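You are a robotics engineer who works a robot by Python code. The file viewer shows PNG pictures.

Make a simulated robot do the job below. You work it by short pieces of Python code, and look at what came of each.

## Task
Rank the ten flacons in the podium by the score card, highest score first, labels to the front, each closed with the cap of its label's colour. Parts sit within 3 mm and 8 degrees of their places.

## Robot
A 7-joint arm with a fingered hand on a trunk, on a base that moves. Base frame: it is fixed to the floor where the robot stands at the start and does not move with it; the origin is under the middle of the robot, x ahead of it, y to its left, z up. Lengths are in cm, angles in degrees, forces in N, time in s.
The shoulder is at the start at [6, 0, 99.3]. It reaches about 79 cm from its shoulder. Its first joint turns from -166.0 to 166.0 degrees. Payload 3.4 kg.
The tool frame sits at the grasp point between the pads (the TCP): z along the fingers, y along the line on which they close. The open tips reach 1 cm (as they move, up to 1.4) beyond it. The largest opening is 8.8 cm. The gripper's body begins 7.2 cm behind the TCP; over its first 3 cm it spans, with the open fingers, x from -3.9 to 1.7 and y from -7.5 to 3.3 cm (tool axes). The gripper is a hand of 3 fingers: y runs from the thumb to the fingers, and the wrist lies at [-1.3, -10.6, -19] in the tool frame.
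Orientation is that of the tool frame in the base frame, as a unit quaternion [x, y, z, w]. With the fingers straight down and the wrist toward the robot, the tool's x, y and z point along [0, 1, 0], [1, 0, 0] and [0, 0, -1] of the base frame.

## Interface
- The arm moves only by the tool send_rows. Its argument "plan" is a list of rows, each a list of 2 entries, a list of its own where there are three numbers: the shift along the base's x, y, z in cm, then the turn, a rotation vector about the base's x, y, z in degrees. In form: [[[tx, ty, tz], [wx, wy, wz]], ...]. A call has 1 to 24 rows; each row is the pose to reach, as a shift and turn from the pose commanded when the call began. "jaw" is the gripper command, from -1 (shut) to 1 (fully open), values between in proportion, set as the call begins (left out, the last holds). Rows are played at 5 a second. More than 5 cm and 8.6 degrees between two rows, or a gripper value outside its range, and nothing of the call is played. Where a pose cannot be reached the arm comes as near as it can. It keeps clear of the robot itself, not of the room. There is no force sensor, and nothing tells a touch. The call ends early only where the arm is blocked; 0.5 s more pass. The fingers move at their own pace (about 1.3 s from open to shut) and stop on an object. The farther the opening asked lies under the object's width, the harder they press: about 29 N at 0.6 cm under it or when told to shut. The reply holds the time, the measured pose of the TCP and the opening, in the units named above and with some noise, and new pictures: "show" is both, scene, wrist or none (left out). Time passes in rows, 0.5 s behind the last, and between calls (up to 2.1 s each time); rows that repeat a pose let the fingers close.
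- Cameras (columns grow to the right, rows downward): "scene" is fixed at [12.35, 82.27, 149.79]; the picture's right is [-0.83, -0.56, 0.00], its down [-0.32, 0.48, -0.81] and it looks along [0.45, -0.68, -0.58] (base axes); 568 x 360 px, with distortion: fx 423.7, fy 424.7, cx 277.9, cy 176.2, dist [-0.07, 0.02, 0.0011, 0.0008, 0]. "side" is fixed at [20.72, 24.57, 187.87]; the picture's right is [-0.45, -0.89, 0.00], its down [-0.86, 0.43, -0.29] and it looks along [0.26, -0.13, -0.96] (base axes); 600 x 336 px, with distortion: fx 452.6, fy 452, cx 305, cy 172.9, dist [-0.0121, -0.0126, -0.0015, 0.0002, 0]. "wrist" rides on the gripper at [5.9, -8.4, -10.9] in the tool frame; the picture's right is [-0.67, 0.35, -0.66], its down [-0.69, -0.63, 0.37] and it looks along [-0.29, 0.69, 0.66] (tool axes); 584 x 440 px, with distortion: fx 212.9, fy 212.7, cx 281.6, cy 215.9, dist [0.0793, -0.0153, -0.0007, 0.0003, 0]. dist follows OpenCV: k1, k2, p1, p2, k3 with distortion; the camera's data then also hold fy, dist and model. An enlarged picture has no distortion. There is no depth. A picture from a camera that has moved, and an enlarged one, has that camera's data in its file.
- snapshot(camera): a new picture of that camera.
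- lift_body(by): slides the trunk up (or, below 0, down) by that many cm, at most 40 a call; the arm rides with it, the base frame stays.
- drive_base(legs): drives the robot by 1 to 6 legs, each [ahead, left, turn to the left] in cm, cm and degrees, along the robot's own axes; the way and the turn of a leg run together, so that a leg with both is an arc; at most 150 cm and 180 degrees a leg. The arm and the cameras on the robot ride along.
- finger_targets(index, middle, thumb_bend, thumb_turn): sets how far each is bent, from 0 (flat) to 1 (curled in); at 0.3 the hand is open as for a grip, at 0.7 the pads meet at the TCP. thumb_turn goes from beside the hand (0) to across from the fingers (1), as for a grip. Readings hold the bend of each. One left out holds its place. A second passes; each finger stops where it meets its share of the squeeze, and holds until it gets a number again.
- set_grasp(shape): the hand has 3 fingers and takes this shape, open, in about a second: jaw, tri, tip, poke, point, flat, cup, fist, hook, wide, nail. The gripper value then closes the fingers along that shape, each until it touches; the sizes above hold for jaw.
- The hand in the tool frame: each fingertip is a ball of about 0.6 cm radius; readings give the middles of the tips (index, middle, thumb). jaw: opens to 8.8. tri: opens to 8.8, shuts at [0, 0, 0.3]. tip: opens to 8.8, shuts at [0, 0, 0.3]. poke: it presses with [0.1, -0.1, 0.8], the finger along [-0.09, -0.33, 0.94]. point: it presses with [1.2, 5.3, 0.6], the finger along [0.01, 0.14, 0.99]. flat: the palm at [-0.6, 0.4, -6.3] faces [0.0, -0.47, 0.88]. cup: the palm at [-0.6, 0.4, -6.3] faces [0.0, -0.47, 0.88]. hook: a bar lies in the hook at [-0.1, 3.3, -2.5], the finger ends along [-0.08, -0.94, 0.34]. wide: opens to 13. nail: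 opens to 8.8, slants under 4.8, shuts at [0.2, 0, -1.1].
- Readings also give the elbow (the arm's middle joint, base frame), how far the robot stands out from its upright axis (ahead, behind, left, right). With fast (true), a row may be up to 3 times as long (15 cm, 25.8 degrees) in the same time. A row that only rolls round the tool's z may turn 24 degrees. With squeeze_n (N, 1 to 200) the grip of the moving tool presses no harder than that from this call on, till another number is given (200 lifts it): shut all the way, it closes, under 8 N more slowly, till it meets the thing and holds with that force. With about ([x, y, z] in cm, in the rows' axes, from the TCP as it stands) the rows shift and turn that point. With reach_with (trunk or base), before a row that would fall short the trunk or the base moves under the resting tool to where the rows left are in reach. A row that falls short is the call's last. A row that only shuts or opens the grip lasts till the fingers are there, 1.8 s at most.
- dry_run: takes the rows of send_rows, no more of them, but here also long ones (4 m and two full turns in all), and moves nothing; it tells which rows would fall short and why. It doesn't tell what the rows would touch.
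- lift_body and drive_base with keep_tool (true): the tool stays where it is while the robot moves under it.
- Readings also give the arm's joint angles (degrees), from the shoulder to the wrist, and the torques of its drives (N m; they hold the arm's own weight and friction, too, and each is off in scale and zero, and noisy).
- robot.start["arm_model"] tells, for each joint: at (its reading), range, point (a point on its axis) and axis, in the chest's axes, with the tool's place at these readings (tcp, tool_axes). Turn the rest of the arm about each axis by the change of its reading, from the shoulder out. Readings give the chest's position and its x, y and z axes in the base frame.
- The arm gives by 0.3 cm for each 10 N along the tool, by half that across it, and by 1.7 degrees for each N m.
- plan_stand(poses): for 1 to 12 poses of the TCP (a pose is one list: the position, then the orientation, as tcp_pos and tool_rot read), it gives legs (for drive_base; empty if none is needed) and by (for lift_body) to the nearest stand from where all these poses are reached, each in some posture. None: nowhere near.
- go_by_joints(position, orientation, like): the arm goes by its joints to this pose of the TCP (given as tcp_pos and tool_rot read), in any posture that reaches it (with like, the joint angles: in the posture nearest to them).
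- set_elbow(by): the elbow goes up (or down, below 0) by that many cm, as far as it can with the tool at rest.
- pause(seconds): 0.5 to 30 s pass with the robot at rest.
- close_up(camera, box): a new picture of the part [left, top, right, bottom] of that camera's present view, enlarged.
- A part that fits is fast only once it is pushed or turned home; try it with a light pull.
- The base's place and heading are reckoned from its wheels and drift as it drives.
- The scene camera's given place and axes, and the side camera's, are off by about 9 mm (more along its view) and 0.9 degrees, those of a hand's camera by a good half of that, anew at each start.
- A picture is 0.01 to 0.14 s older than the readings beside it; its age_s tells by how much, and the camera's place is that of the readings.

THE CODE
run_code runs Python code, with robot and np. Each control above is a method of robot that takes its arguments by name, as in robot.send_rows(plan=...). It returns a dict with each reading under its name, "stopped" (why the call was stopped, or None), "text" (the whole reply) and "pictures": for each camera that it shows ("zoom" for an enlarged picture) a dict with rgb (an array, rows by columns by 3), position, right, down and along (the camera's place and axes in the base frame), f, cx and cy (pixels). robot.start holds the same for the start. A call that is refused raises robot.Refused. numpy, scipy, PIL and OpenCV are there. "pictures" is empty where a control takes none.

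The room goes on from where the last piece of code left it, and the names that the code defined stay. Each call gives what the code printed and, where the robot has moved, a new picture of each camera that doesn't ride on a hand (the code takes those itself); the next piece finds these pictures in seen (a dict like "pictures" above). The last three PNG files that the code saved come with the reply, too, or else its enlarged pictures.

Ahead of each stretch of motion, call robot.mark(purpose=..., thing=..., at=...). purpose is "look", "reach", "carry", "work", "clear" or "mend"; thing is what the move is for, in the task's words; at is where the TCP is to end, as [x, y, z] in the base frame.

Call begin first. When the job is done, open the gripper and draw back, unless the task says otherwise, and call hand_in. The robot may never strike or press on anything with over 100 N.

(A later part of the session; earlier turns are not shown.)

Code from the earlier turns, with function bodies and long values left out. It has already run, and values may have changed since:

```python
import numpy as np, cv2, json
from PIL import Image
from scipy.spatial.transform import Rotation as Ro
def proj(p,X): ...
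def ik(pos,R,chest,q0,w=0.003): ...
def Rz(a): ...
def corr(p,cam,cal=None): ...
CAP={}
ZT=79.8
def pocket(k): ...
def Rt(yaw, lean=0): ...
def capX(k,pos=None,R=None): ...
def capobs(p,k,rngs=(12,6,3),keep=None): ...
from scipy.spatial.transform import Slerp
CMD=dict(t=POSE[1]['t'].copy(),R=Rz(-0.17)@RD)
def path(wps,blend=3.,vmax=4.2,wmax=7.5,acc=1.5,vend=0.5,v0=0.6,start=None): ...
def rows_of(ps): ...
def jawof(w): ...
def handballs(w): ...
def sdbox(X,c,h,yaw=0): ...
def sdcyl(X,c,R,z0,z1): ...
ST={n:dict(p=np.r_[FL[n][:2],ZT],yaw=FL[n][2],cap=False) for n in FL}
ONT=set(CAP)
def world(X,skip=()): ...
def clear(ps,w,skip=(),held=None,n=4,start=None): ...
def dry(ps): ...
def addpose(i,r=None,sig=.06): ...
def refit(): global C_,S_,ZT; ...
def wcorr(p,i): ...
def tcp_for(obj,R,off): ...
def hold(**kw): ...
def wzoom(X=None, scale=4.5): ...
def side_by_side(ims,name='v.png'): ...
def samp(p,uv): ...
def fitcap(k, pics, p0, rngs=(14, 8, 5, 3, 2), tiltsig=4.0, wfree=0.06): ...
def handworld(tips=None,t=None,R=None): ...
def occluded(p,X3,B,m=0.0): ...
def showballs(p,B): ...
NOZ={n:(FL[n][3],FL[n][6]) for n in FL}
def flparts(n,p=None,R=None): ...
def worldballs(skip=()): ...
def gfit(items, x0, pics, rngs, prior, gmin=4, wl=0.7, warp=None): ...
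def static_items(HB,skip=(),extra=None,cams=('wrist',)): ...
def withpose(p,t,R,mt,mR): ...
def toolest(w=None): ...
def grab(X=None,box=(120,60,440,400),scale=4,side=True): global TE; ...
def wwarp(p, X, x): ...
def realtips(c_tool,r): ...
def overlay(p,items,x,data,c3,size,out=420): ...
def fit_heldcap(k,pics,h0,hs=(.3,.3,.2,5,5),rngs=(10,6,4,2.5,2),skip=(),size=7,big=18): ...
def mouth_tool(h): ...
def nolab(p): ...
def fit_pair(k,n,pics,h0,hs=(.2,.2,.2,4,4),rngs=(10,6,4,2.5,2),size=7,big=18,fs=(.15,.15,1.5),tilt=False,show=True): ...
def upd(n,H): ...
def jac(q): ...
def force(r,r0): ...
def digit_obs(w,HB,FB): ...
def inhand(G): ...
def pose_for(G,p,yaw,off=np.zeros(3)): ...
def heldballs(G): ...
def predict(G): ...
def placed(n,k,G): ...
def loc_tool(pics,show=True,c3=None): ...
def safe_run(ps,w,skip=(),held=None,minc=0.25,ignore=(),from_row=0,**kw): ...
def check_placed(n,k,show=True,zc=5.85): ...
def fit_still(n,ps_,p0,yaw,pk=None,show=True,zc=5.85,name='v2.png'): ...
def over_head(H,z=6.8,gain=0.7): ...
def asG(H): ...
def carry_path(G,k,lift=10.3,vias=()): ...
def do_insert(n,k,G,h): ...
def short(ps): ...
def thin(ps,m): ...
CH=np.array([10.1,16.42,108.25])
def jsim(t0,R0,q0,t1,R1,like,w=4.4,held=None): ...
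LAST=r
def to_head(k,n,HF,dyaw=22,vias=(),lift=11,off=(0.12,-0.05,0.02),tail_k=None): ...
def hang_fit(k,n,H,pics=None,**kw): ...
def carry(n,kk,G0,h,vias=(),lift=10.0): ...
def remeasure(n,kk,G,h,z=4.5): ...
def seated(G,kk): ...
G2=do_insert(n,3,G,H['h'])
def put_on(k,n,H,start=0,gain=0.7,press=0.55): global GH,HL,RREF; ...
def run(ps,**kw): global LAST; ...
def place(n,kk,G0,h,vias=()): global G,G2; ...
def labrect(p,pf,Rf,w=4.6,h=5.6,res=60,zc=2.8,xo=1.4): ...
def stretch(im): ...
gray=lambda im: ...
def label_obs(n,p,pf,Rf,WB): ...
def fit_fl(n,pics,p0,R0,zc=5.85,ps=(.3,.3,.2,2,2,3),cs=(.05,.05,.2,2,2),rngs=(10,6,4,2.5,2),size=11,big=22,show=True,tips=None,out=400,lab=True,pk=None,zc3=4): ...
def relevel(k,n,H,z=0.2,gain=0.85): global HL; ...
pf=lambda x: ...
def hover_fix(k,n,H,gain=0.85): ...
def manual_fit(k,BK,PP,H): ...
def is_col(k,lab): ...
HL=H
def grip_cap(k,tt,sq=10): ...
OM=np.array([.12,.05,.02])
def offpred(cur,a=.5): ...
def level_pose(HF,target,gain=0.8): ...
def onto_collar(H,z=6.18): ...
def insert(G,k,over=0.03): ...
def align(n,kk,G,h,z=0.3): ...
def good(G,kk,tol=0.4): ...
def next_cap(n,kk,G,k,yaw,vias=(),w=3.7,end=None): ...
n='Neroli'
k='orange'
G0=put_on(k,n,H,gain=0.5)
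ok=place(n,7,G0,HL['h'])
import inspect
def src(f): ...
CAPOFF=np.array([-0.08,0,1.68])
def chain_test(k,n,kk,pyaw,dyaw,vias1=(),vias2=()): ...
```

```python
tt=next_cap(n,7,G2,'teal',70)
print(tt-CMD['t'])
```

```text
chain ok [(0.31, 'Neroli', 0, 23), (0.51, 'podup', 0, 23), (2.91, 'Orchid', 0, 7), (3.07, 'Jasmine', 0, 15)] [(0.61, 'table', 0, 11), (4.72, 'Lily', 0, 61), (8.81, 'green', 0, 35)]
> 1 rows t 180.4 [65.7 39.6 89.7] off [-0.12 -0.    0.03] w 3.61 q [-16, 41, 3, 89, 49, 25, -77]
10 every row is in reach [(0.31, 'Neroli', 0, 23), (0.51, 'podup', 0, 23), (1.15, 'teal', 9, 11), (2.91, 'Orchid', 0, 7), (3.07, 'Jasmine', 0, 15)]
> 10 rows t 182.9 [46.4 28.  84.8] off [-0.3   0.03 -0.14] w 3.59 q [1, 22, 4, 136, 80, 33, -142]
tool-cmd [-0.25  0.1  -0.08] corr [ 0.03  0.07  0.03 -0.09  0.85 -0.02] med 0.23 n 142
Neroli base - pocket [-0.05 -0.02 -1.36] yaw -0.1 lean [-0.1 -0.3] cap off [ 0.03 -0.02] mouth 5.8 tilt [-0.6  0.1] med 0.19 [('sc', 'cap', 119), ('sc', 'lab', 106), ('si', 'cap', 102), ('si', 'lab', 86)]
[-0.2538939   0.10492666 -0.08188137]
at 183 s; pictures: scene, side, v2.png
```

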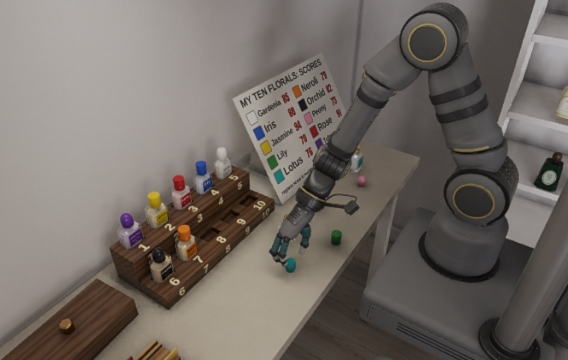

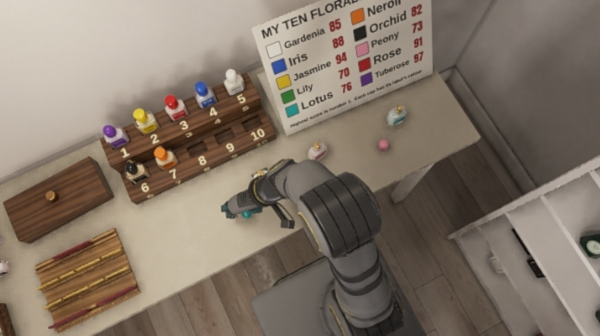

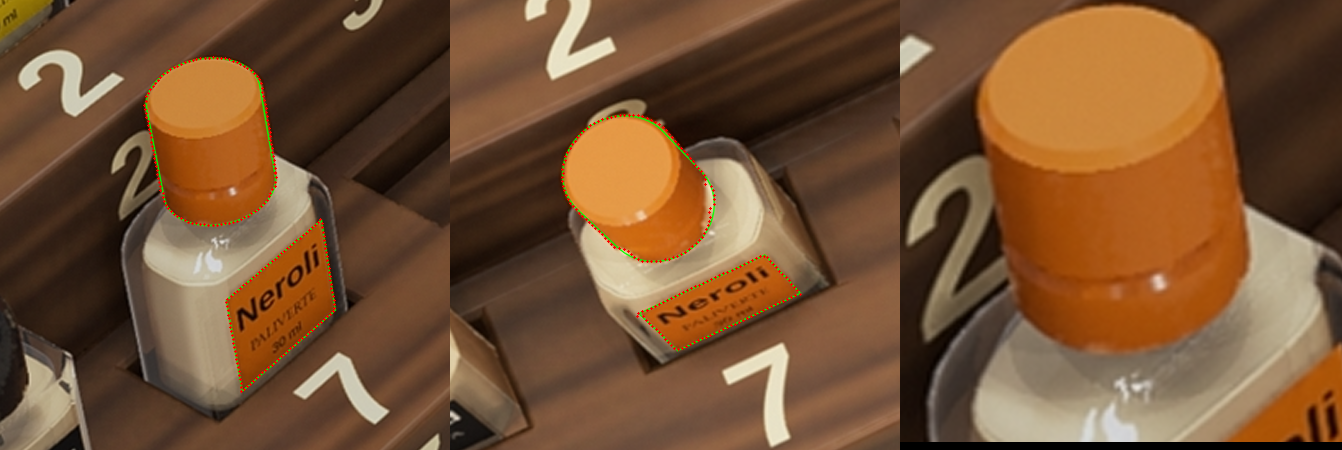

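```python
k='teal';n='Lotus'
pics,HF=grip_cap(k,CMD['t']+offpred(tt-CMD['t']))
print(HF['h'])
```

```text
4 every row is in reach [(0.66, 'table', 3, 11), (4.65, 'Lily', 3, 61), (8.84, 'green', 3, 35), (11.17, 'podlow', 3, 15), (12.55, 'Peony', 3, 82)]
> 4 rows t 184.1 [46.6 28.  81.8] off [-0.01  0.02 -0.07] w 4.17 q [2, 29, 5, 134, 86, 32, -150]
> 1 rows t 185.8 [46.6 28.  81.8] off [-0.01  0.02 -0.06] w 1.69 q [2, 29, 5, 134, 86, 32, -150]
[[0.56, 1.19, 0.25], [-0.93, 1.18, 0.26], [0.02, -1.77, 0.09]]
tool corr [ 0.01  0.07  0.06 -0.    1.1  -0.  ] tool-cmd [-0.03  0.13  0.07] | in hand [-0.12 -0.22  0.47 -0.38 -3.19] sd [0.01 0.01 0.02 0.7  0.53] med 0.16 
   mouth [46.6  27.88 80.11] axis [-1.8  0.7] pts [('wrist', 'held', 62), ('wrist', 'Lily', 57), ('scene', 'held', 64), ('side', 'held', 29)]
[-0.12099261 -0.22212025  0.47186803 -0.3820878  -3.18980523]
at 186 s; pictures: scene, side, v.png
```

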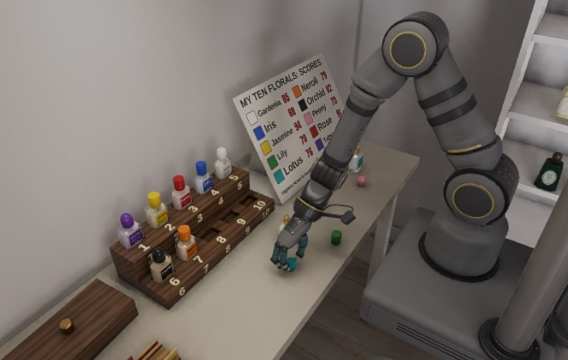

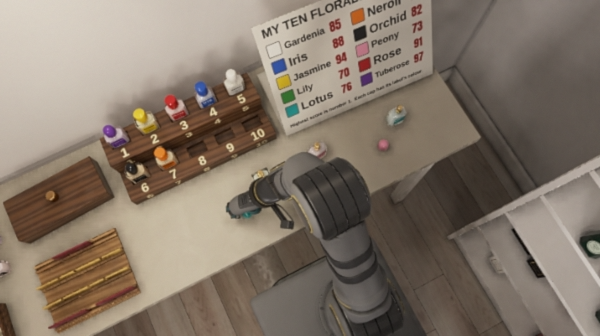

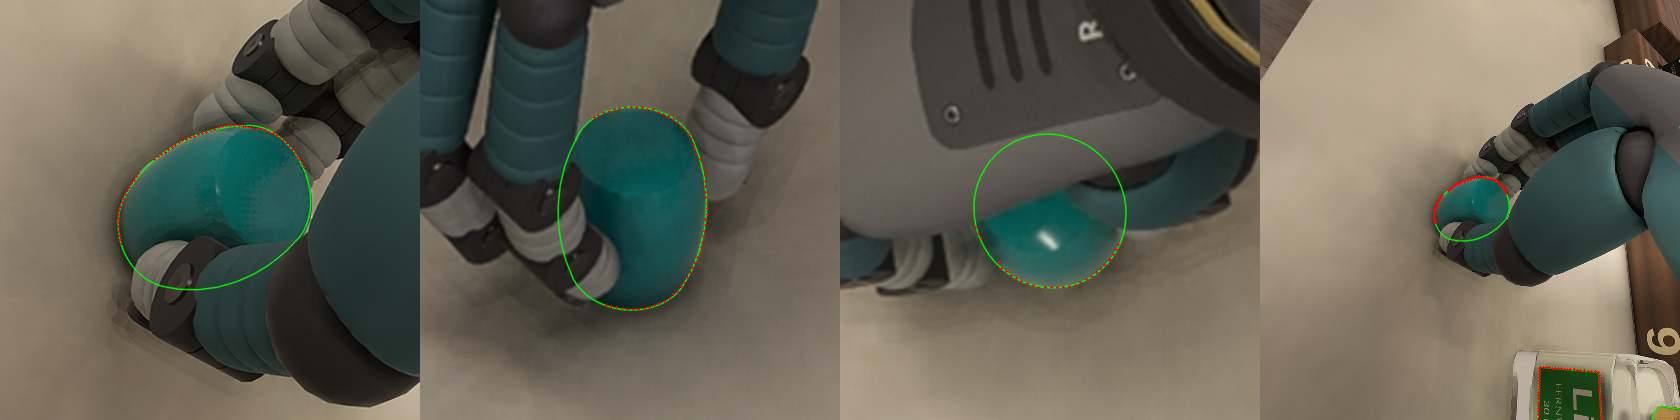

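```python
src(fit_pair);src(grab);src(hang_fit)
def zoomat(cam,X,half):
    P=seen[cam];d=np.array(X)-np.array(P['position'])
    u=P['cx']+P['f']*(d@np.array(P['right']))/(d@np.array(P['along']));v=P['cy']+P['f']*(d@np.array(P['down']))/(d@np.array(P['along']))
    return robot.close_up(camera=cam,box=[int(u-half),int(v-half),int(u+half),int(v+half)])['pictures']['zoom']
ims=[]
for nn in ('Lotus','Peony'):
    for cam in ('scene','side'):
        z=zoomat(cam,ST[nn]['p']+[0,0,4.5],22);ims.append(np.array(Image.fromarray(z['rgb']).resize((450,450))))
Image.fromarray(np.hstack(ims)).save('v.png')
```

```text
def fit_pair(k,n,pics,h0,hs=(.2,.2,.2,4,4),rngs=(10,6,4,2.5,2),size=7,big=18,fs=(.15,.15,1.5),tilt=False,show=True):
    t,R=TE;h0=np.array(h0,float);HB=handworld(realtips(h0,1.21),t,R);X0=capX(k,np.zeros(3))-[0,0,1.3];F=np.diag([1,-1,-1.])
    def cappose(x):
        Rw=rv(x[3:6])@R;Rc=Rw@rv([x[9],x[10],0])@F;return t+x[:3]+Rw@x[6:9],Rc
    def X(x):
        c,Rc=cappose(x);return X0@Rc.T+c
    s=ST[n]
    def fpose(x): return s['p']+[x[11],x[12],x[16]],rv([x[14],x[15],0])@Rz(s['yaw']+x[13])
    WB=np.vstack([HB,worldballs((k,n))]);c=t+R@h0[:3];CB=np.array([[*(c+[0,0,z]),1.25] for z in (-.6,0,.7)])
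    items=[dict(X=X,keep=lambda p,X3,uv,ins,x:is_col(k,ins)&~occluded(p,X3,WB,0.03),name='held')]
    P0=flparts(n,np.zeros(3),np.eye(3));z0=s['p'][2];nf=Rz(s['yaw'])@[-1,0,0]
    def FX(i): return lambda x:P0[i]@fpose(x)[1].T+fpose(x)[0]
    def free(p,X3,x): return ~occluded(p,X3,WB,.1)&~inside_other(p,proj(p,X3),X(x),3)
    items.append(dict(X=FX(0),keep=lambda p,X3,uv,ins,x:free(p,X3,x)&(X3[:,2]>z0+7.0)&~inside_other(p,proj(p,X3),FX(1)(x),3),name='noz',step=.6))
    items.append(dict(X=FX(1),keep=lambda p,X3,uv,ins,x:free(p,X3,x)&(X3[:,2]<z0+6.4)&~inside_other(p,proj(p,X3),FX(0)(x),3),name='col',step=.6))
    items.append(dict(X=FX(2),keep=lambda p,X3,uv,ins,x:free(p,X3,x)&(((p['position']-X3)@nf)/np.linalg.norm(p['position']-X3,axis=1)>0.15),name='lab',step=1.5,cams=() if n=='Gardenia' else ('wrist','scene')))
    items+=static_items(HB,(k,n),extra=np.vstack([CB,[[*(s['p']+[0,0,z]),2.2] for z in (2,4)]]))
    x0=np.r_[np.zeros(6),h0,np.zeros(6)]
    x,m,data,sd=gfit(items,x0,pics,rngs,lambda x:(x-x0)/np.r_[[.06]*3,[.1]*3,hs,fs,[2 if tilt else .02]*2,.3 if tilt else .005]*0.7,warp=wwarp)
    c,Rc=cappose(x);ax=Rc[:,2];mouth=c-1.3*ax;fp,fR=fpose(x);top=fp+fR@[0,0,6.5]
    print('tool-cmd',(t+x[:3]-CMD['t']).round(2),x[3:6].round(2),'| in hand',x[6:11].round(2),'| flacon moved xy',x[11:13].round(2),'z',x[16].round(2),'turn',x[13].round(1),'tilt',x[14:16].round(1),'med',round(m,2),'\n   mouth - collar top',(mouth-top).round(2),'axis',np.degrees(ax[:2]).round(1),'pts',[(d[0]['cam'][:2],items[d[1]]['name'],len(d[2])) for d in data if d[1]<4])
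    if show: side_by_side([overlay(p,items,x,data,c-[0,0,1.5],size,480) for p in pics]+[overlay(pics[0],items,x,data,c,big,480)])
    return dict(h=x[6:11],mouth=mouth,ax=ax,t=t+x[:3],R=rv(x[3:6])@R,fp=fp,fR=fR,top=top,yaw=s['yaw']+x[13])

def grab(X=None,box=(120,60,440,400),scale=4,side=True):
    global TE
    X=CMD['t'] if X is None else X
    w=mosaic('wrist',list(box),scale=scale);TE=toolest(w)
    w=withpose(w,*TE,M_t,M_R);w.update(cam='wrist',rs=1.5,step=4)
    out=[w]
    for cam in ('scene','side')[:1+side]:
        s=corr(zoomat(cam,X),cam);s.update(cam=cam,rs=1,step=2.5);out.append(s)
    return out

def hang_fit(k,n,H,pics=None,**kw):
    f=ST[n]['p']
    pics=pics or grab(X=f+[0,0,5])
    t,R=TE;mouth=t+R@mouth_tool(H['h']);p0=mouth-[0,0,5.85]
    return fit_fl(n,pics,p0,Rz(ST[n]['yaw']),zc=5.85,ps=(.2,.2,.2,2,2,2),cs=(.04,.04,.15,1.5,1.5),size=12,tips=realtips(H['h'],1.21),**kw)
at 186 s; pictures: v.png
```

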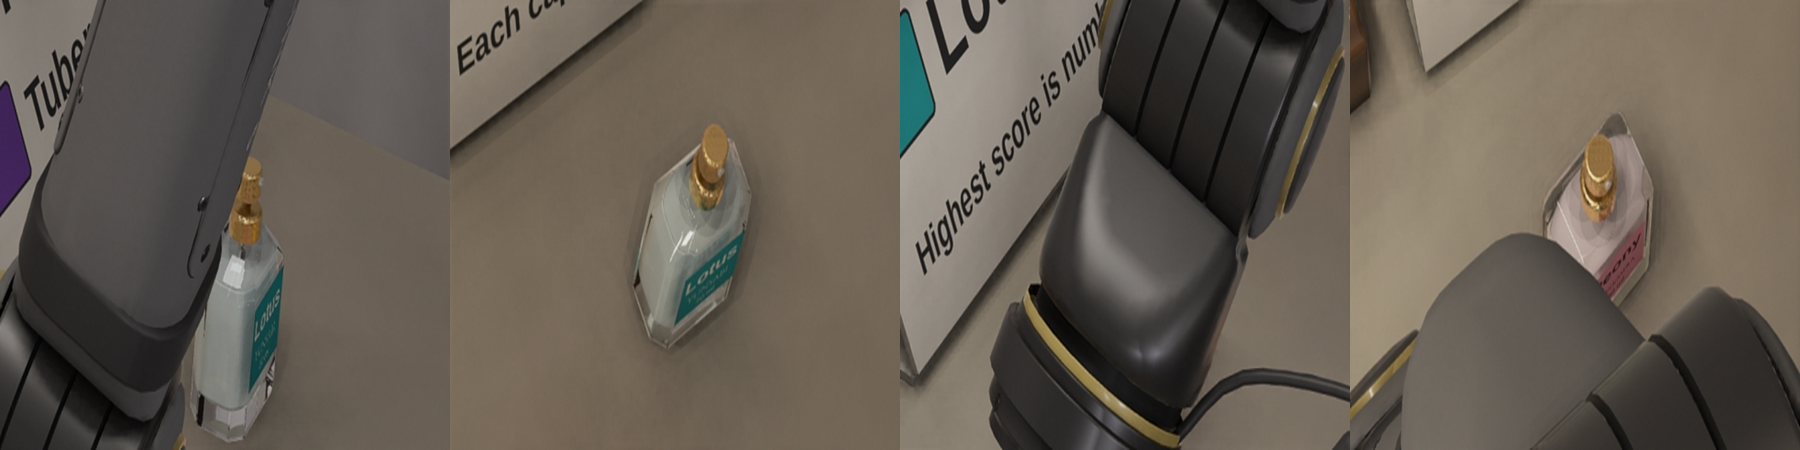

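```python
import linecache
found=[]
for fn,v in linecache.cache.items():
    try: txt=''.join(v[2])
    except Exception: continue
    if 'def zoomat' in txt and 'linecache' not in txt:
        i=txt.index('def zoomat');found.append((fn,txt[i:i+700]))
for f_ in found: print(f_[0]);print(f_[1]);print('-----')
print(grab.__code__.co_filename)
```

```text
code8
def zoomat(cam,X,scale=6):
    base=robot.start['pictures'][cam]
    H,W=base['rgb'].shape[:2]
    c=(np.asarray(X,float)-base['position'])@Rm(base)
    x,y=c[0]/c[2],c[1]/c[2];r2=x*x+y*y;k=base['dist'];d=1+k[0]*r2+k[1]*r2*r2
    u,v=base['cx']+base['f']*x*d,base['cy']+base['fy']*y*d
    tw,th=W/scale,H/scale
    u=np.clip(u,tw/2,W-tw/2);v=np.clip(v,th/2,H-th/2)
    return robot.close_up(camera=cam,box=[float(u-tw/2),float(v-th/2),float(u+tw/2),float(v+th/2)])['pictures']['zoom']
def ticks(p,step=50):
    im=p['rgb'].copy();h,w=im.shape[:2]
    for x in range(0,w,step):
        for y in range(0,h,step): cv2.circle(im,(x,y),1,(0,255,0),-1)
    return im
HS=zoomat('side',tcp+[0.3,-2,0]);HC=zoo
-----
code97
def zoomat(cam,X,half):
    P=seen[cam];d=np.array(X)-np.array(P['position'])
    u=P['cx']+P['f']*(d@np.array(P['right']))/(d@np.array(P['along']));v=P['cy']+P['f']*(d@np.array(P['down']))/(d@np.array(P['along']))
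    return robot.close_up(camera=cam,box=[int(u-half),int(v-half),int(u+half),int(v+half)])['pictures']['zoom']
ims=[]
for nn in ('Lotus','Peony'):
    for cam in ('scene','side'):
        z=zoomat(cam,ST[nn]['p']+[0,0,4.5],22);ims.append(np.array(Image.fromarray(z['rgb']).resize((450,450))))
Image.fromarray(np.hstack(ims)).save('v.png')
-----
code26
at 186 s; pictures: none, as the robot has not moved
```

```python
t_=found[0][1];exec(t_[:t_.index('def ticks')],globals())
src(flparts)
a=[corr(zoomat(c_,ST['Lotus']['p']+[0,0,5]),c_) for c_ in ('scene','side')]
ims=[]
for p in a:
    im=p['rgb'].copy();s=ST['Lotus']
    S=3
    im=cv2.resize(im,None,fx=S,fy=S,interpolation=cv2.INTER_CUBIC)
    for X in flparts('Lotus',s['p'],Rz(s['yaw']))[:3]:
        uv=proj(p,X);hull=cv2.convexHull((uv*S+S/2-.5).astype(np.float32)).astype(int);cv2.polylines(im,[hull],True,(0,255,0),1)
    c0=(proj(p,(s['p']+[0,0,5])[None])[0]*S).astype(int)
    ims.append(np.array(Image.fromarray(im).crop((c0[0]-300,c0[1]-300,c0[0]+300,c0[1]+300))))
Image.fromarray(np.hstack(ims)).save('v.png')
f=ST['Lotus']['p']
for dy in (45,50,54):
  Rf=Rt(ST['Lotus']['yaw']+dy);g=tcp_for(f+[0,0,8.4],Rf,mouth_tool(HF['h']))
  for via in ([((50,12,93),Rt(64),10)],[((49,10,93),Rt(68),10)],[((51,14,93),Rt(55),10)]):
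    ps=path([(CMD['t']+[0.3,0,11],CMD['R'],5)]+via+[(g+[0,0,2.5],Rf,3),(g,Rf)],vmax=4.6,acc=1.8)
    print(dy,via[0][0],len(ps),short(ps),clear(ps[2:],2.4,[k],[[0,0,0.4,1.3]],n=3,start=dict(t=ps[1][0],R=ps[1][1])))
```

```text
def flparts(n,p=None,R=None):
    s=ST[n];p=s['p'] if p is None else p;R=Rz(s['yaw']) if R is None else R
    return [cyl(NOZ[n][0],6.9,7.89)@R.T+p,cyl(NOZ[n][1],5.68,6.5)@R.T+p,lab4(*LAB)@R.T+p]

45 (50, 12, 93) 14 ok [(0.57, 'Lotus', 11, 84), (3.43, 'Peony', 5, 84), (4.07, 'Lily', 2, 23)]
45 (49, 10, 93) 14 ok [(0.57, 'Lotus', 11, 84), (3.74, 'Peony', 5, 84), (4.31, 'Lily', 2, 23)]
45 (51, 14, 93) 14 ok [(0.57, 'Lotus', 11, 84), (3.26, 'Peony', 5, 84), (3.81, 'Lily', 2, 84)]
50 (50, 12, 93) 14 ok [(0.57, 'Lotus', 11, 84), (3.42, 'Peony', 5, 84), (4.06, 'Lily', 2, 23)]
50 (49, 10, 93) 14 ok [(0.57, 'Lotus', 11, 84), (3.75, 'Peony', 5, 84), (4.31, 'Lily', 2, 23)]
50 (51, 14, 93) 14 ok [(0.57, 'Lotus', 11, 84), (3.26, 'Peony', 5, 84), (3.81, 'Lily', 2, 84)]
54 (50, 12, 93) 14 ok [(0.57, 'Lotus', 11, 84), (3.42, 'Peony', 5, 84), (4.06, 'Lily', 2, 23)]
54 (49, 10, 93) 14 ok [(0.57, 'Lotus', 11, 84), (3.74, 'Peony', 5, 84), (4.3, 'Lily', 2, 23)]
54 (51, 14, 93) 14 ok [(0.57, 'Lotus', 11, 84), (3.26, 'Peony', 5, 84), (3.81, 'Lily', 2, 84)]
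at 186 s; pictures: scene, side, v.png
```

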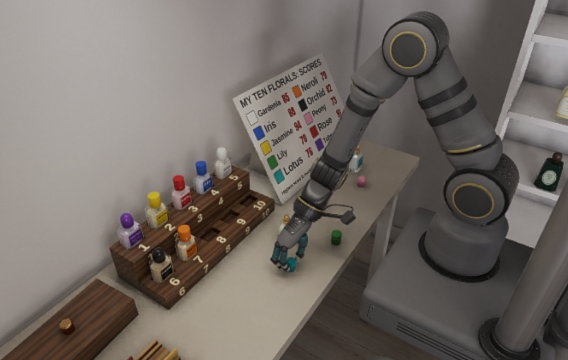

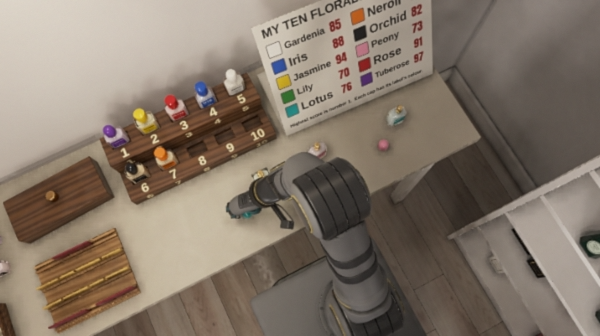

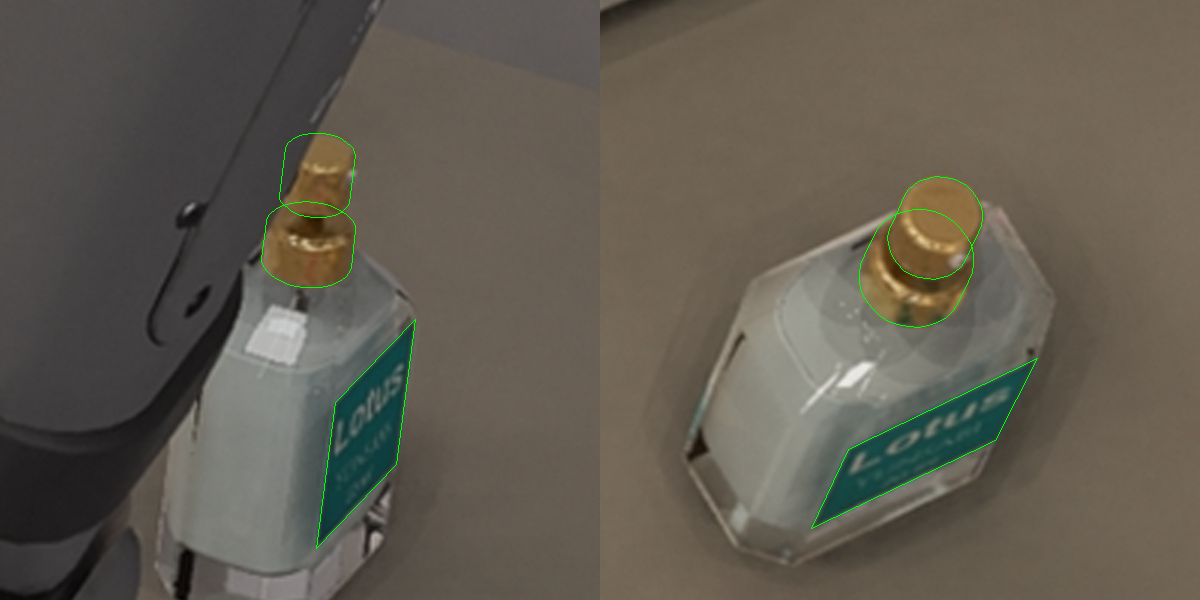

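```python
print(NOZ)
HF['h'][3:]*=0.5
H=to_head(k,n,HF,dyaw=52,vias=[((50,12,93),Rt(64),10)],off=OM,tail_k=8)
```

```text
{'Iris': (np.float64(0.5965656837864214), np.float64(0.7551106783727268)), 'Neroli': (np.float64(0.6047051977306459), np.float64(0.7604220986825847)), 'Jasmine': (np.float64(0.5914047320404526), np.float64(0.7584540112919251)), 'Lily': (np.float64(0.6002479497660783), np.float64(0.7597063007389858)), 'Orchid': (np.float64(0.5896370472284821), np.float64(0.7708726121412236)), 'Peony': (np.float64(0.5984944802747707), np.float64(0.7656236051525157)), 'Tuberose': (np.float64(0.6064935498556193), np.float64(0.7588322335587047)), 'Gardenia': (np.float64(0.5468964654706353), np.float64(0.7015524383491104)), 'Lotus': (np.float64(0.5523508365605937), np.float64(0.7154494977043261)), 'Rose': (np.float64(0.603491152528834), np.float64(0.7668238157119452))}
chain ok [(-0.23, 'podup', 1, 23), (2.35, 'Rose', 1, 15), (2.66, 'Neroli', 1, 11)]
14 every row is in reach [(0.55, 'Lotus', 11, 84), (3.43, 'Peony', 5, 84), (4.06, 'Lily', 2, 23), (5.79, 'table', 0, 84), (8.07, 'pink', 11, 84)]
> 14 rows t 189.9 [ 51.6 -15.4  90.3] off [ 0.16  0.05 -0.34] w 1.59 q [41, 52, -20, 71, 52, 80, -127]
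tool-cmd [ 0.26  0.14 -0.29] [-0.08  0.03 -0.02] | in hand [-0.09 -0.21  0.46 -0.64 -3.62] | flacon moved xy [ 0.03 -0.01] z 0.03 turn 0.0 tilt [-0.  -0.3] med 0.24 
   mouth - collar top [0.18 0.11 1.57] axis [-3.4  1.9] pts [('wr', 'held', 65), ('wr', 'col', 52), ('wr', 'lab', 70), ('sc', 'held', 60), ('sc', 'noz', 8), ('sc', 'col', 40), ('sc', 'lab', 45), ('si', 'held', 65), ('si', 'col', 41)]
at 190 s; pictures: scene, side, v.png
```

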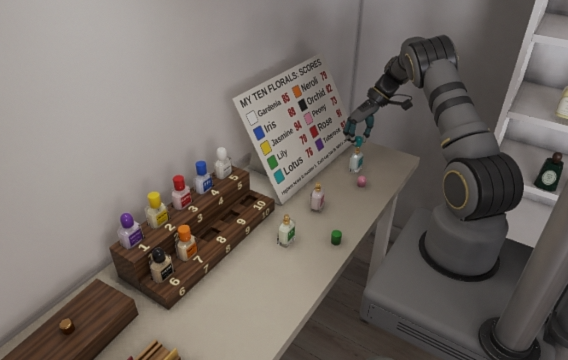

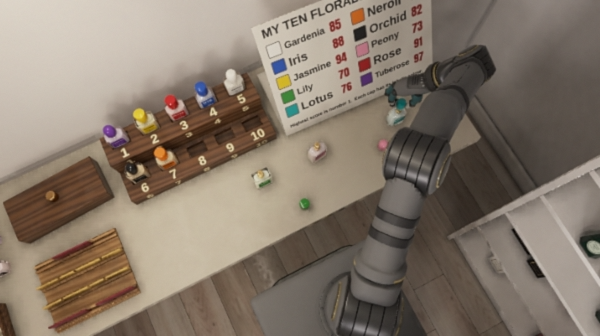

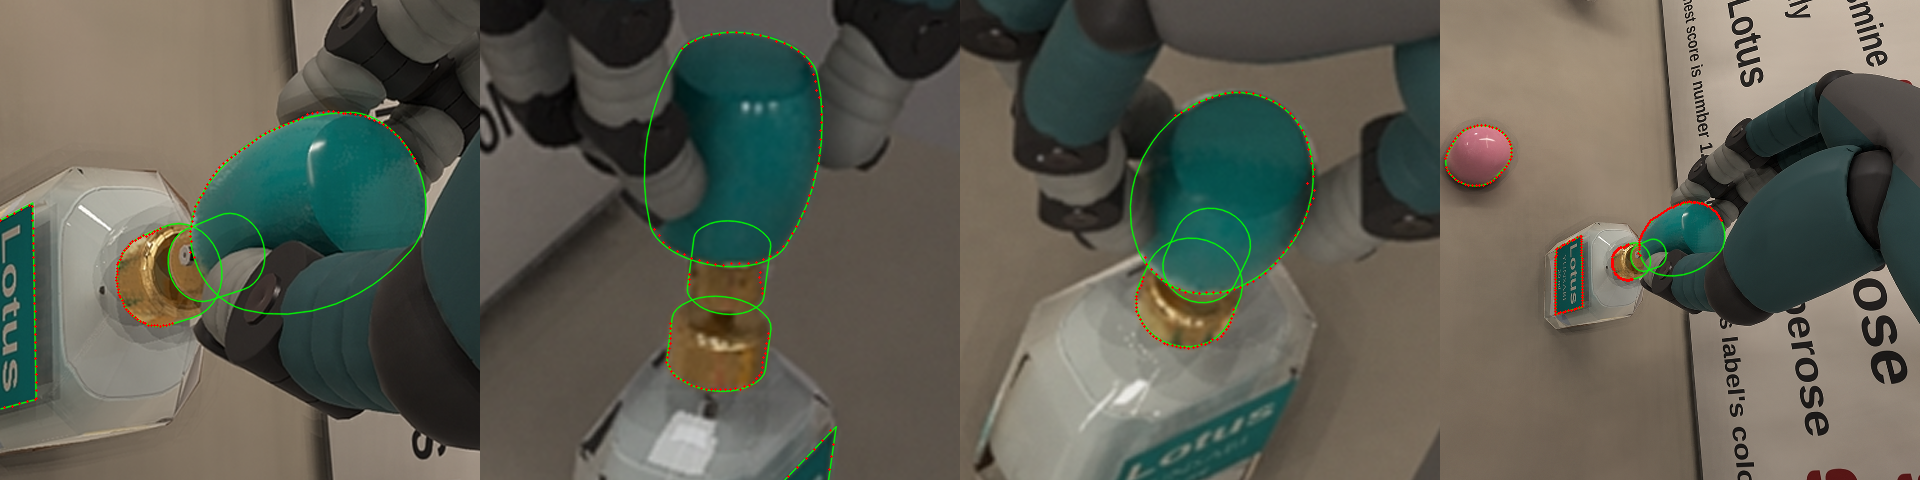

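```python
G0=put_on(k,n,H,gain=0.8)
```

```text
> 5 rows t 191.2 [ 51.6 -15.5  88.8] off [-0.    0.02  0.02] w 1.57 q [41, 56, -20, 66, 51, 82, -124]
F 0.4
tool-cmd [0.16 0.08 0.03] [0.06 0.09 0.08] | in hand [-0.15 -0.17  0.49 -0.2  -3.55] | flacon moved xy [ 0.02 -0.02] z 0.01 turn 0.0 tilt [-0. -0.] med 0.22 
   mouth - collar top [-0.01 -0.02  0.46] axis [0.  0.5] pts [('wr', 'held', 67), ('wr', 'col', 28), ('wr', 'lab', 71), ('sc', 'held', 59), ('sc', 'col', 39), ('sc', 'lab', 46), ('si', 'held', 68), ('si', 'col', 25)]
> 3 rows t 192.4 [ 51.6 -15.5  88.1] off [ 0.07 -0.01 -0.05] w 1.57 q [41, 57, -20, 66, 51, 81, -124]
F 0.0
tool-cmd [ 0.19  0.08 -0.03] [0.05 0.05 0.08] | in hand [-0.15 -0.18  0.48  0.05 -4.17] | flacon moved xy [ 0.03 -0.02] z 0.0 turn -0.0 tilt [ 0. -0.] med 0.22 
   mouth - collar top [ 0.05 -0.01 -0.37] axis [-0.3  1.2] pts [('wr', 'held', 65), ('wr', 'lab', 74), ('sc', 'held', 58), ('sc', 'col', 14), ('sc', 'lab', 46), ('si', 'held', 66)]
> 3 rows t 193.3 [ 51.6 -15.5  87.3] off [-0.04 -0.03  0.27] w 1.6 q [42, 57, -20, 66, 51, 80, -125]
F 5.2
tool-cmd [0.17 0.09 0.28] [0.04 0.13 0.05] | in hand [-0.16 -0.19  0.34 -0.71 -5.57] | flacon moved xy [ 0.03 -0.01] z 0.0 turn -0.0 tilt [-0. -0.] med 0.21 
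   mouth - collar top [ 0.02 -0.02 -0.72] axis [-1.9  1.5] pts [('wr', 'held', 65), ('wr', 'lab', 75), ('sc', 'held', 57), ('sc', 'lab', 46), ('si', 'held', 68)]
> 2 rows t 194.2 [ 51.6 -15.5  88.3] off [-0.06 -0.06 -0.05] w 1.59 q [42, 56, -20, 67, 51, 81, -124]
F -1.4
tool-cmd [ 0.11  0.04 -0.04] | flacon [ 51.38 -15.67  80.72] yaw -5.6 lean [ 2.  -0.4] sd [0.3 0.1 0.2] in hand [-0.22 -0.26  3.54] cap off [ 0.05 -0.01] mouth z 5.76 tilt [-0.8 -1.9] med 0.19 ['wrc67', 'wrl114', 'scc60', 'scl72', 'sic68', 'sil82'] digits 0 []
cap fast, flacon lifted by 0.62
at 195 s; pictures: scene, side, v1.png, v.png
```

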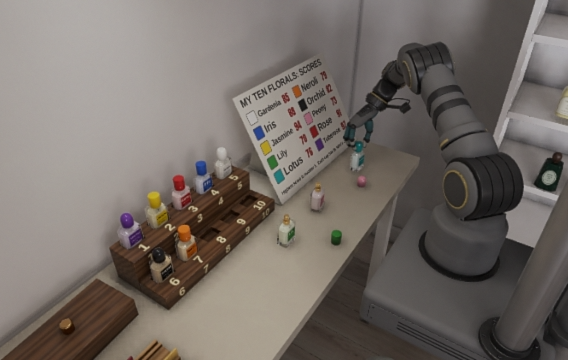

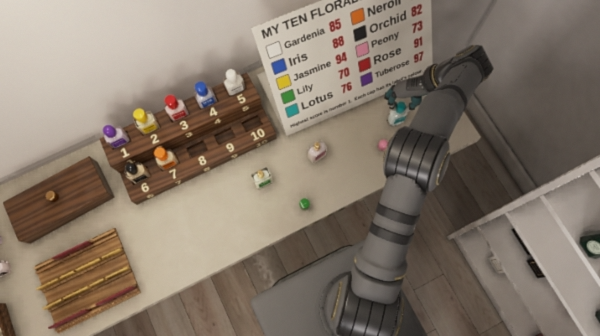

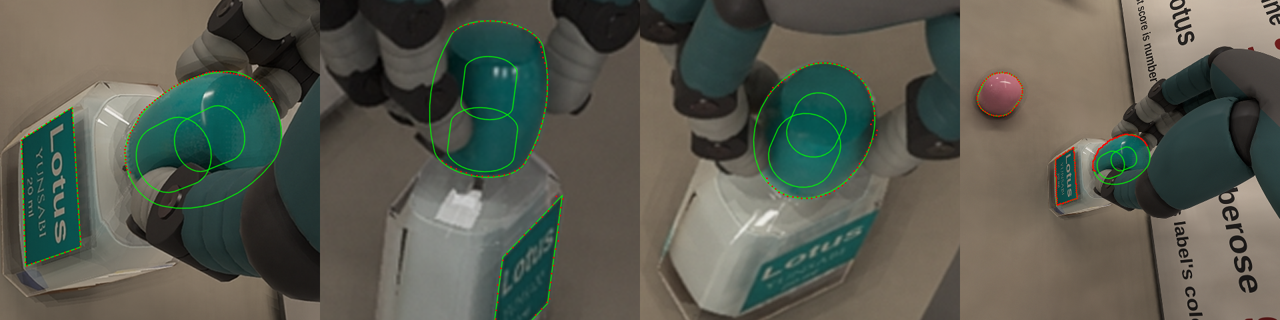

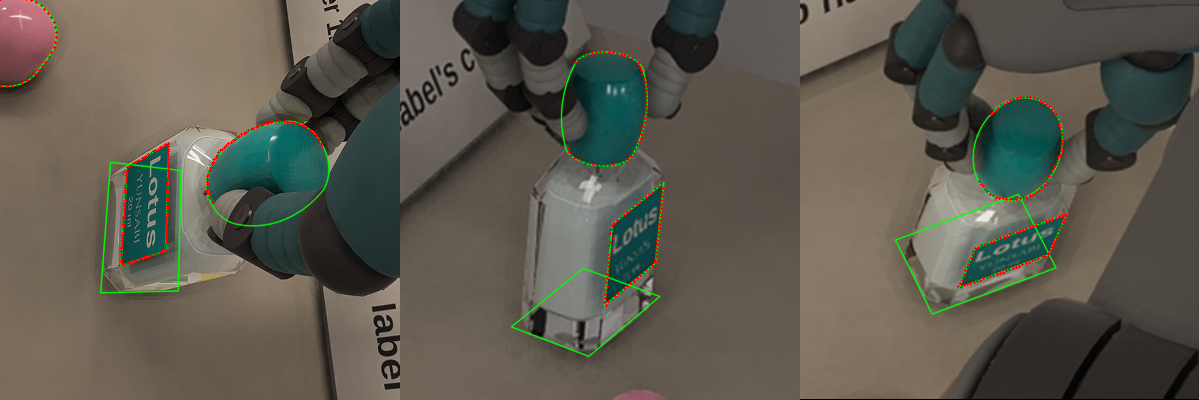

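```python
ok=place(n,8,G0,HL['h'],vias=[(56.5,13,12)])
print(ok)
```

```text
20 every row is in reach [(0.6, 'podlow', 18, 84), (1.47, 'podup', 16, 96), (2.06, 'table', 0, 93), (3.22, 'Neroli', 16, 99), (3.33, 'Peony', 8, 90)]
> 20 rows t 199.5 [66.  32.3 91.8] off [ 0.01  0.02 -0.02] w 1.51 q [-9, 39, -2, 88, 50, 40, -85]
tool-cmd [ 0.02 -0.03  0.09] | flacon [66.   31.88 84.23] yaw 2.8 lean [1.1 0.8] sd [0.3 0.1 0.2] in hand [-0.34 -0.21  3.67] cap off [ 0.05 -0.02] mouth z 5.8 tilt [-1.4 -2.6] med 0.27 ['wrc66', 'wrl115', 'scc82', 'scl98', 'sic49', 'sil87'] digits 5 []
   base - pocket top [-0.06 -0.15  0.56]
> 2 rows t 200.5 [65.8 32.3 91.6] off [ 0.01 -0.13 -0.05] w 1.51 q [-9, 37, -1, 91, 53, 36, -87]
tool-cmd [ 0.01 -0.07  0.05] | flacon [65.99 31.94 84.02] yaw 0.0 lean [0.1 0. ] sd [0.3 0.1 0.2] in hand [-0.34 -0.21  3.67] cap off [ 0.05 -0.02] mouth z 5.8 tilt [-1.4 -2.8] med 0.3 ['wrc68', 'wrl115', 'scc88', 'scl100', 'sic48', 'sil85'] digits 6 []
   base - pocket top [-0.07 -0.08  0.35]
> 5 rows t 201.9 [65.9 32.3 90. ] off [ 0.03 -0.05 -0.02] w 1.51 q [-8, 39, 0, 91, 55, 34, -89]
F 0.5
tool-cmd [0.   0.01 0.03] | flacon [65.99 32.07 82.31] yaw -0.0 lean [ 0.3 -0.1] sd [0.3 0.1 0.2] in hand [-0.33 -0.21  3.67] cap off [ 0.04 -0.01] mouth z 5.8 tilt [-1.2 -2.7] med 0.29 ['wrc70', 'wrl115', 'scc82', 'scl100', 'sic48', 'sil84'] digits 5 []
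   base - pocket top [-0.07  0.05 -1.37]
seated True
True
at 202 s; pictures: scene, side, v.png
```

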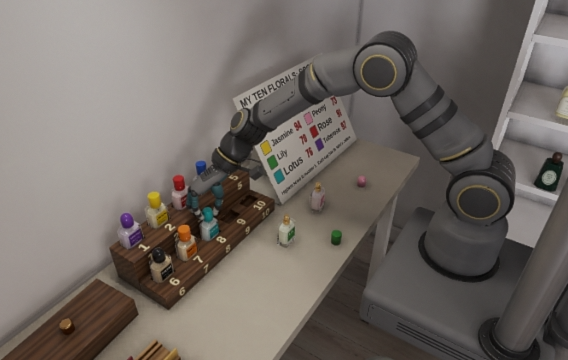

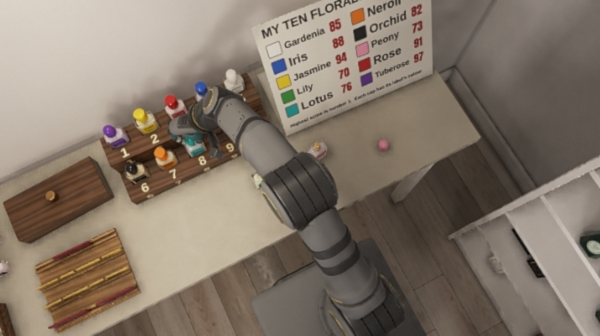

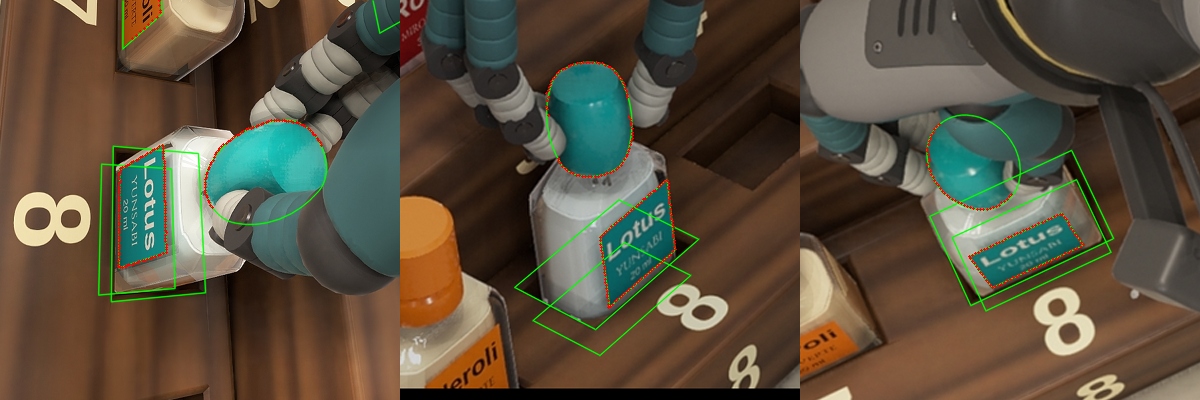

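```python
CAPOFF=np.array([-0.08,0,1.52])
tt=next_cap(n,8,G2,'pink',58,vias=[((54,14,95.5),Rt(56),12)])
print(tt-CMD['t'])
```

```text
chain ok [(0.5, 'Lotus', 0, 39), (0.56, 'podup', 0, 23), (2.89, 'Neroli', 0, 7), (2.9, 'Rose', 0, 15)] [(0.45, 'table', 0, 11), (9.54, 'card', 0, 19), (9.65, 'Peony', 0, 15)]
> 1 rows t 203.1 [65.9 32.3 90. ] off [ 0.01  0.01 -0.09] w 3.68 q [-8, 39, 0, 91, 55, 34, -89]
15 every row is in reach [(0.5, 'Lotus', 0, 39), (0.56, 'podup', 0, 23), (1.01, 'pink', 14, 11), (2.89, 'Neroli', 0, 7), (2.9, 'Rose', 0, 15)]
> 15 rows t 206.8 [46.7 -9.5 84.6] off [-0.11 -0.25 -0.05] w 3.69 q [39, 47, -19, 93, 52, 70, -143]
tool-cmd [-0.04 -0.22 -0.04] corr [ 0.05  0.03 -0.    0.04  0.14  0.13] med 0.24 n 142
Lotus base - pocket [-0.09  0.05 -1.38] yaw -0.2 lean [-0.   0.2] cap off [ 0.06 -0.  ] mouth 5.79 tilt [-0.2 -1.8] med 0.26 [('sc', 'cap', 103), ('sc', 'lab', 100), ('si', 'cap', 89), ('si', 'lab', 84)]
[-0.03528823 -0.22402022 -0.03515233]
at 207 s; pictures: scene, side, v2.png
```

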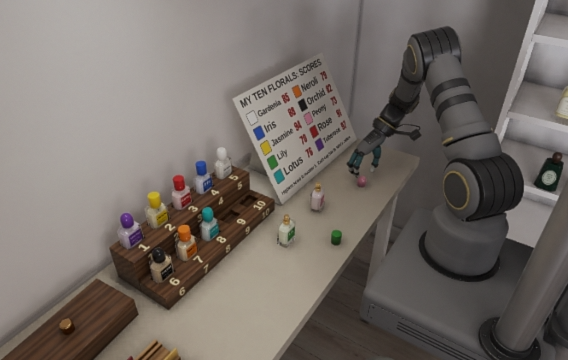

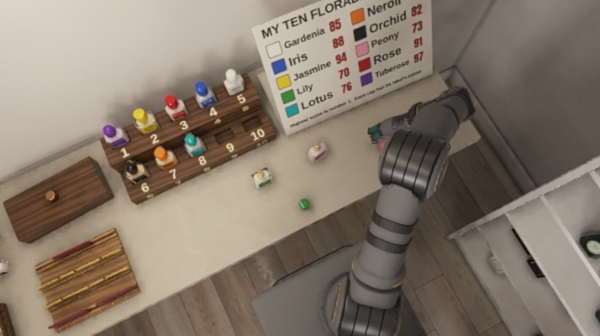

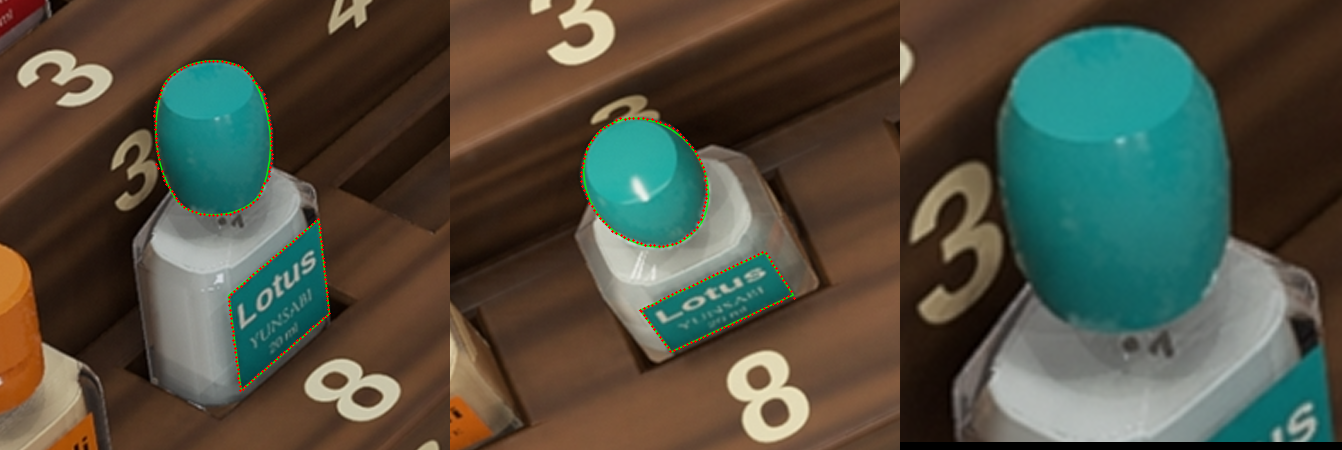

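```python
k='pink';n='Peony'
pics,HF=grip_cap(k,CMD['t']+offpred(tt-CMD['t']))
print(HF['h'])
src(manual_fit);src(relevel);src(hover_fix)
```

```text
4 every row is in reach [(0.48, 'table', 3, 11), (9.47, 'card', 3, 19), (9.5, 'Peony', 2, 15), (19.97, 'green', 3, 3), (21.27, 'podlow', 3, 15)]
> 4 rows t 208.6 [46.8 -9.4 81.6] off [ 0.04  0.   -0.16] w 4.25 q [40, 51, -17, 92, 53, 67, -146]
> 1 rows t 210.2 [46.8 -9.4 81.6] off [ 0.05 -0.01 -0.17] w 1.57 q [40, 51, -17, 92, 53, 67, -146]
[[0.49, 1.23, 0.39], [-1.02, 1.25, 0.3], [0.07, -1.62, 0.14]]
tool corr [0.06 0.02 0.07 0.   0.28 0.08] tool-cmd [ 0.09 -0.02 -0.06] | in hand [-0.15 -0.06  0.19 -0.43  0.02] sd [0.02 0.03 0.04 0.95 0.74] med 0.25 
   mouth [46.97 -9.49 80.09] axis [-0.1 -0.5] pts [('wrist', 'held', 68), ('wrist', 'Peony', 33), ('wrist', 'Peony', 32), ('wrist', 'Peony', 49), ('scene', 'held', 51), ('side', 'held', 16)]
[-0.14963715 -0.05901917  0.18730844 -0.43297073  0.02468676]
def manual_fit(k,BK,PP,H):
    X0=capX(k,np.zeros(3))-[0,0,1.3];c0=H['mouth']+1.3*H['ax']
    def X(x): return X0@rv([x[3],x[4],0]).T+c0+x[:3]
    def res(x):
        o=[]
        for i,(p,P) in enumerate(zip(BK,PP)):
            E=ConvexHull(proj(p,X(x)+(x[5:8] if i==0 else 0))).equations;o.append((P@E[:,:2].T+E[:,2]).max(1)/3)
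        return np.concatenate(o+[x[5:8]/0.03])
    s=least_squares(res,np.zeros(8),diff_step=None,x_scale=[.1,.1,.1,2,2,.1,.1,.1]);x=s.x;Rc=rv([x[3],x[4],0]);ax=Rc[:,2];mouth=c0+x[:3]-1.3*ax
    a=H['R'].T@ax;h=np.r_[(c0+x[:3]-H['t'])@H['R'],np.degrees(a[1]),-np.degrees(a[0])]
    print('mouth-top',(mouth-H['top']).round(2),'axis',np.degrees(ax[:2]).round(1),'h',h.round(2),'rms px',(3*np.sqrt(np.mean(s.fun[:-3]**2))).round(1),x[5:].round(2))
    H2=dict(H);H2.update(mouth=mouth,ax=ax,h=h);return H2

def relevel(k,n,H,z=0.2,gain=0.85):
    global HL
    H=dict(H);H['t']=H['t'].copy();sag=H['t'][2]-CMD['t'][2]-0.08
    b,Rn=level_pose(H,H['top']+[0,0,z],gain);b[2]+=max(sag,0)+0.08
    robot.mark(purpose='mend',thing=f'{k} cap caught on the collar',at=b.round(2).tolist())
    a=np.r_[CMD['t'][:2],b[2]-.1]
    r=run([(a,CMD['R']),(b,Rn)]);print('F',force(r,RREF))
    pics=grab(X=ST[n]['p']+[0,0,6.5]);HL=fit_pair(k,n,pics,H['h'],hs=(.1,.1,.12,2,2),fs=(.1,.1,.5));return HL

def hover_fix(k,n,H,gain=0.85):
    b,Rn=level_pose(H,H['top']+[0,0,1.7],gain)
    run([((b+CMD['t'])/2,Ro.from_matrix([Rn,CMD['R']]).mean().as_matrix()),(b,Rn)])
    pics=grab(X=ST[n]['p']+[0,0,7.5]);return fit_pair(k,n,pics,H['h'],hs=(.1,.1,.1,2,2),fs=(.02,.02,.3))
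at 210 s; pictures: scene, side, v.png
```

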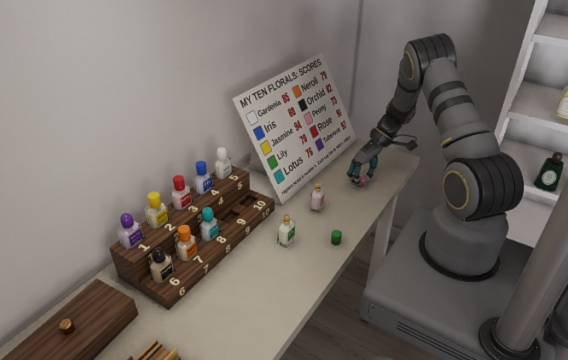

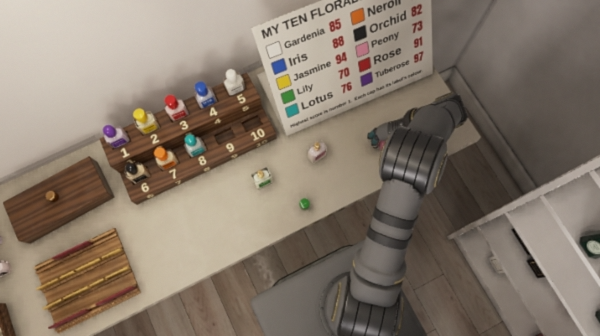

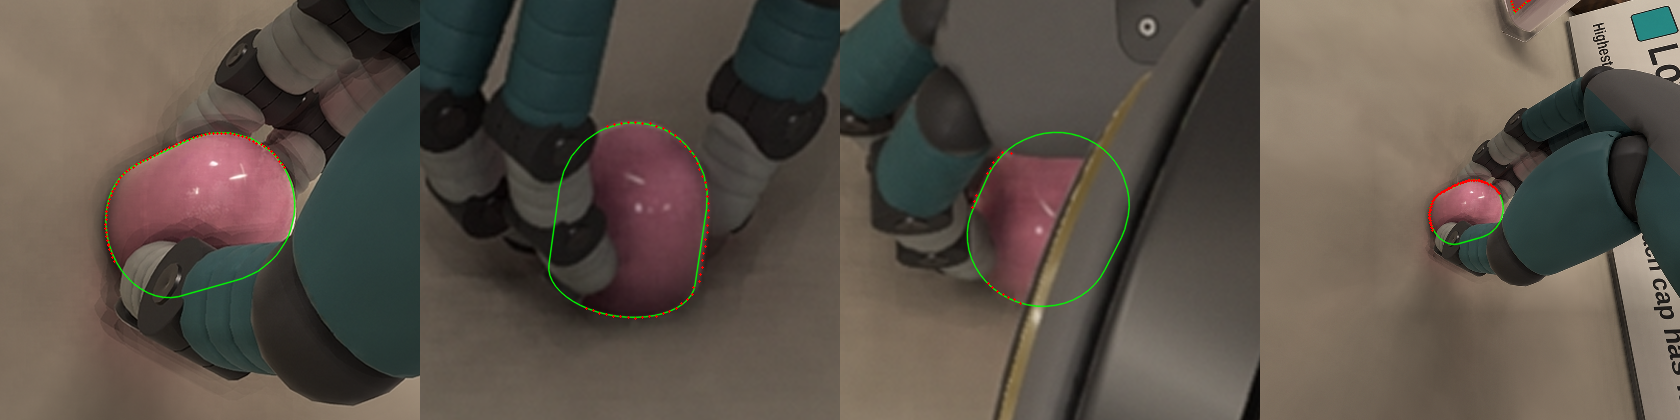

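```python
HF['h'][3:]*=0.5
H=to_head(k,n,HF,dyaw=54,vias=[],off=(0.08,0.15,-0.02),tail_k=9)
```

```text
chain ok [(-0.19, 'podup', 1, 23), (2.47, 'Iris', 1, 15), (2.62, 'Lotus', 1, 11)]
8 every row is in reach [(0.31, 'Peony', 5, 84), (5.57, 'table', 0, 84), (9.39, 'card', 5, 23), (10.06, 'podlow', 5, 23), (11.07, 'Lily', 5, 11)]
> 8 rows t 213.0 [52.1  6.3 90. ] off [ 0.24  0.11 -0.04] w 1.45 q [20, 28, -13, 111, 52, 59, -130]
tool-cmd [0.26 0.16 0.03] [-0.05  0.21 -0.01] | in hand [-0.16 -0.05  0.16  1.08 -0.05] | flacon moved xy [ 0.   -0.01] z 0.0 turn 0.0 tilt [ 0. -0.] med 0.27 
   mouth - collar top [ 0.17 -0.    1.96] axis [0.7 1.1] pts [('wr', 'held', 68), ('wr', 'col', 60), ('wr', 'lab', 69), ('sc', 'held', 59), ('sc', 'noz', 15), ('sc', 'col', 48), ('sc', 'lab', 51), ('si', 'held', 55), ('si', 'col', 40)]
at 213 s; pictures: scene, side, v.png
```

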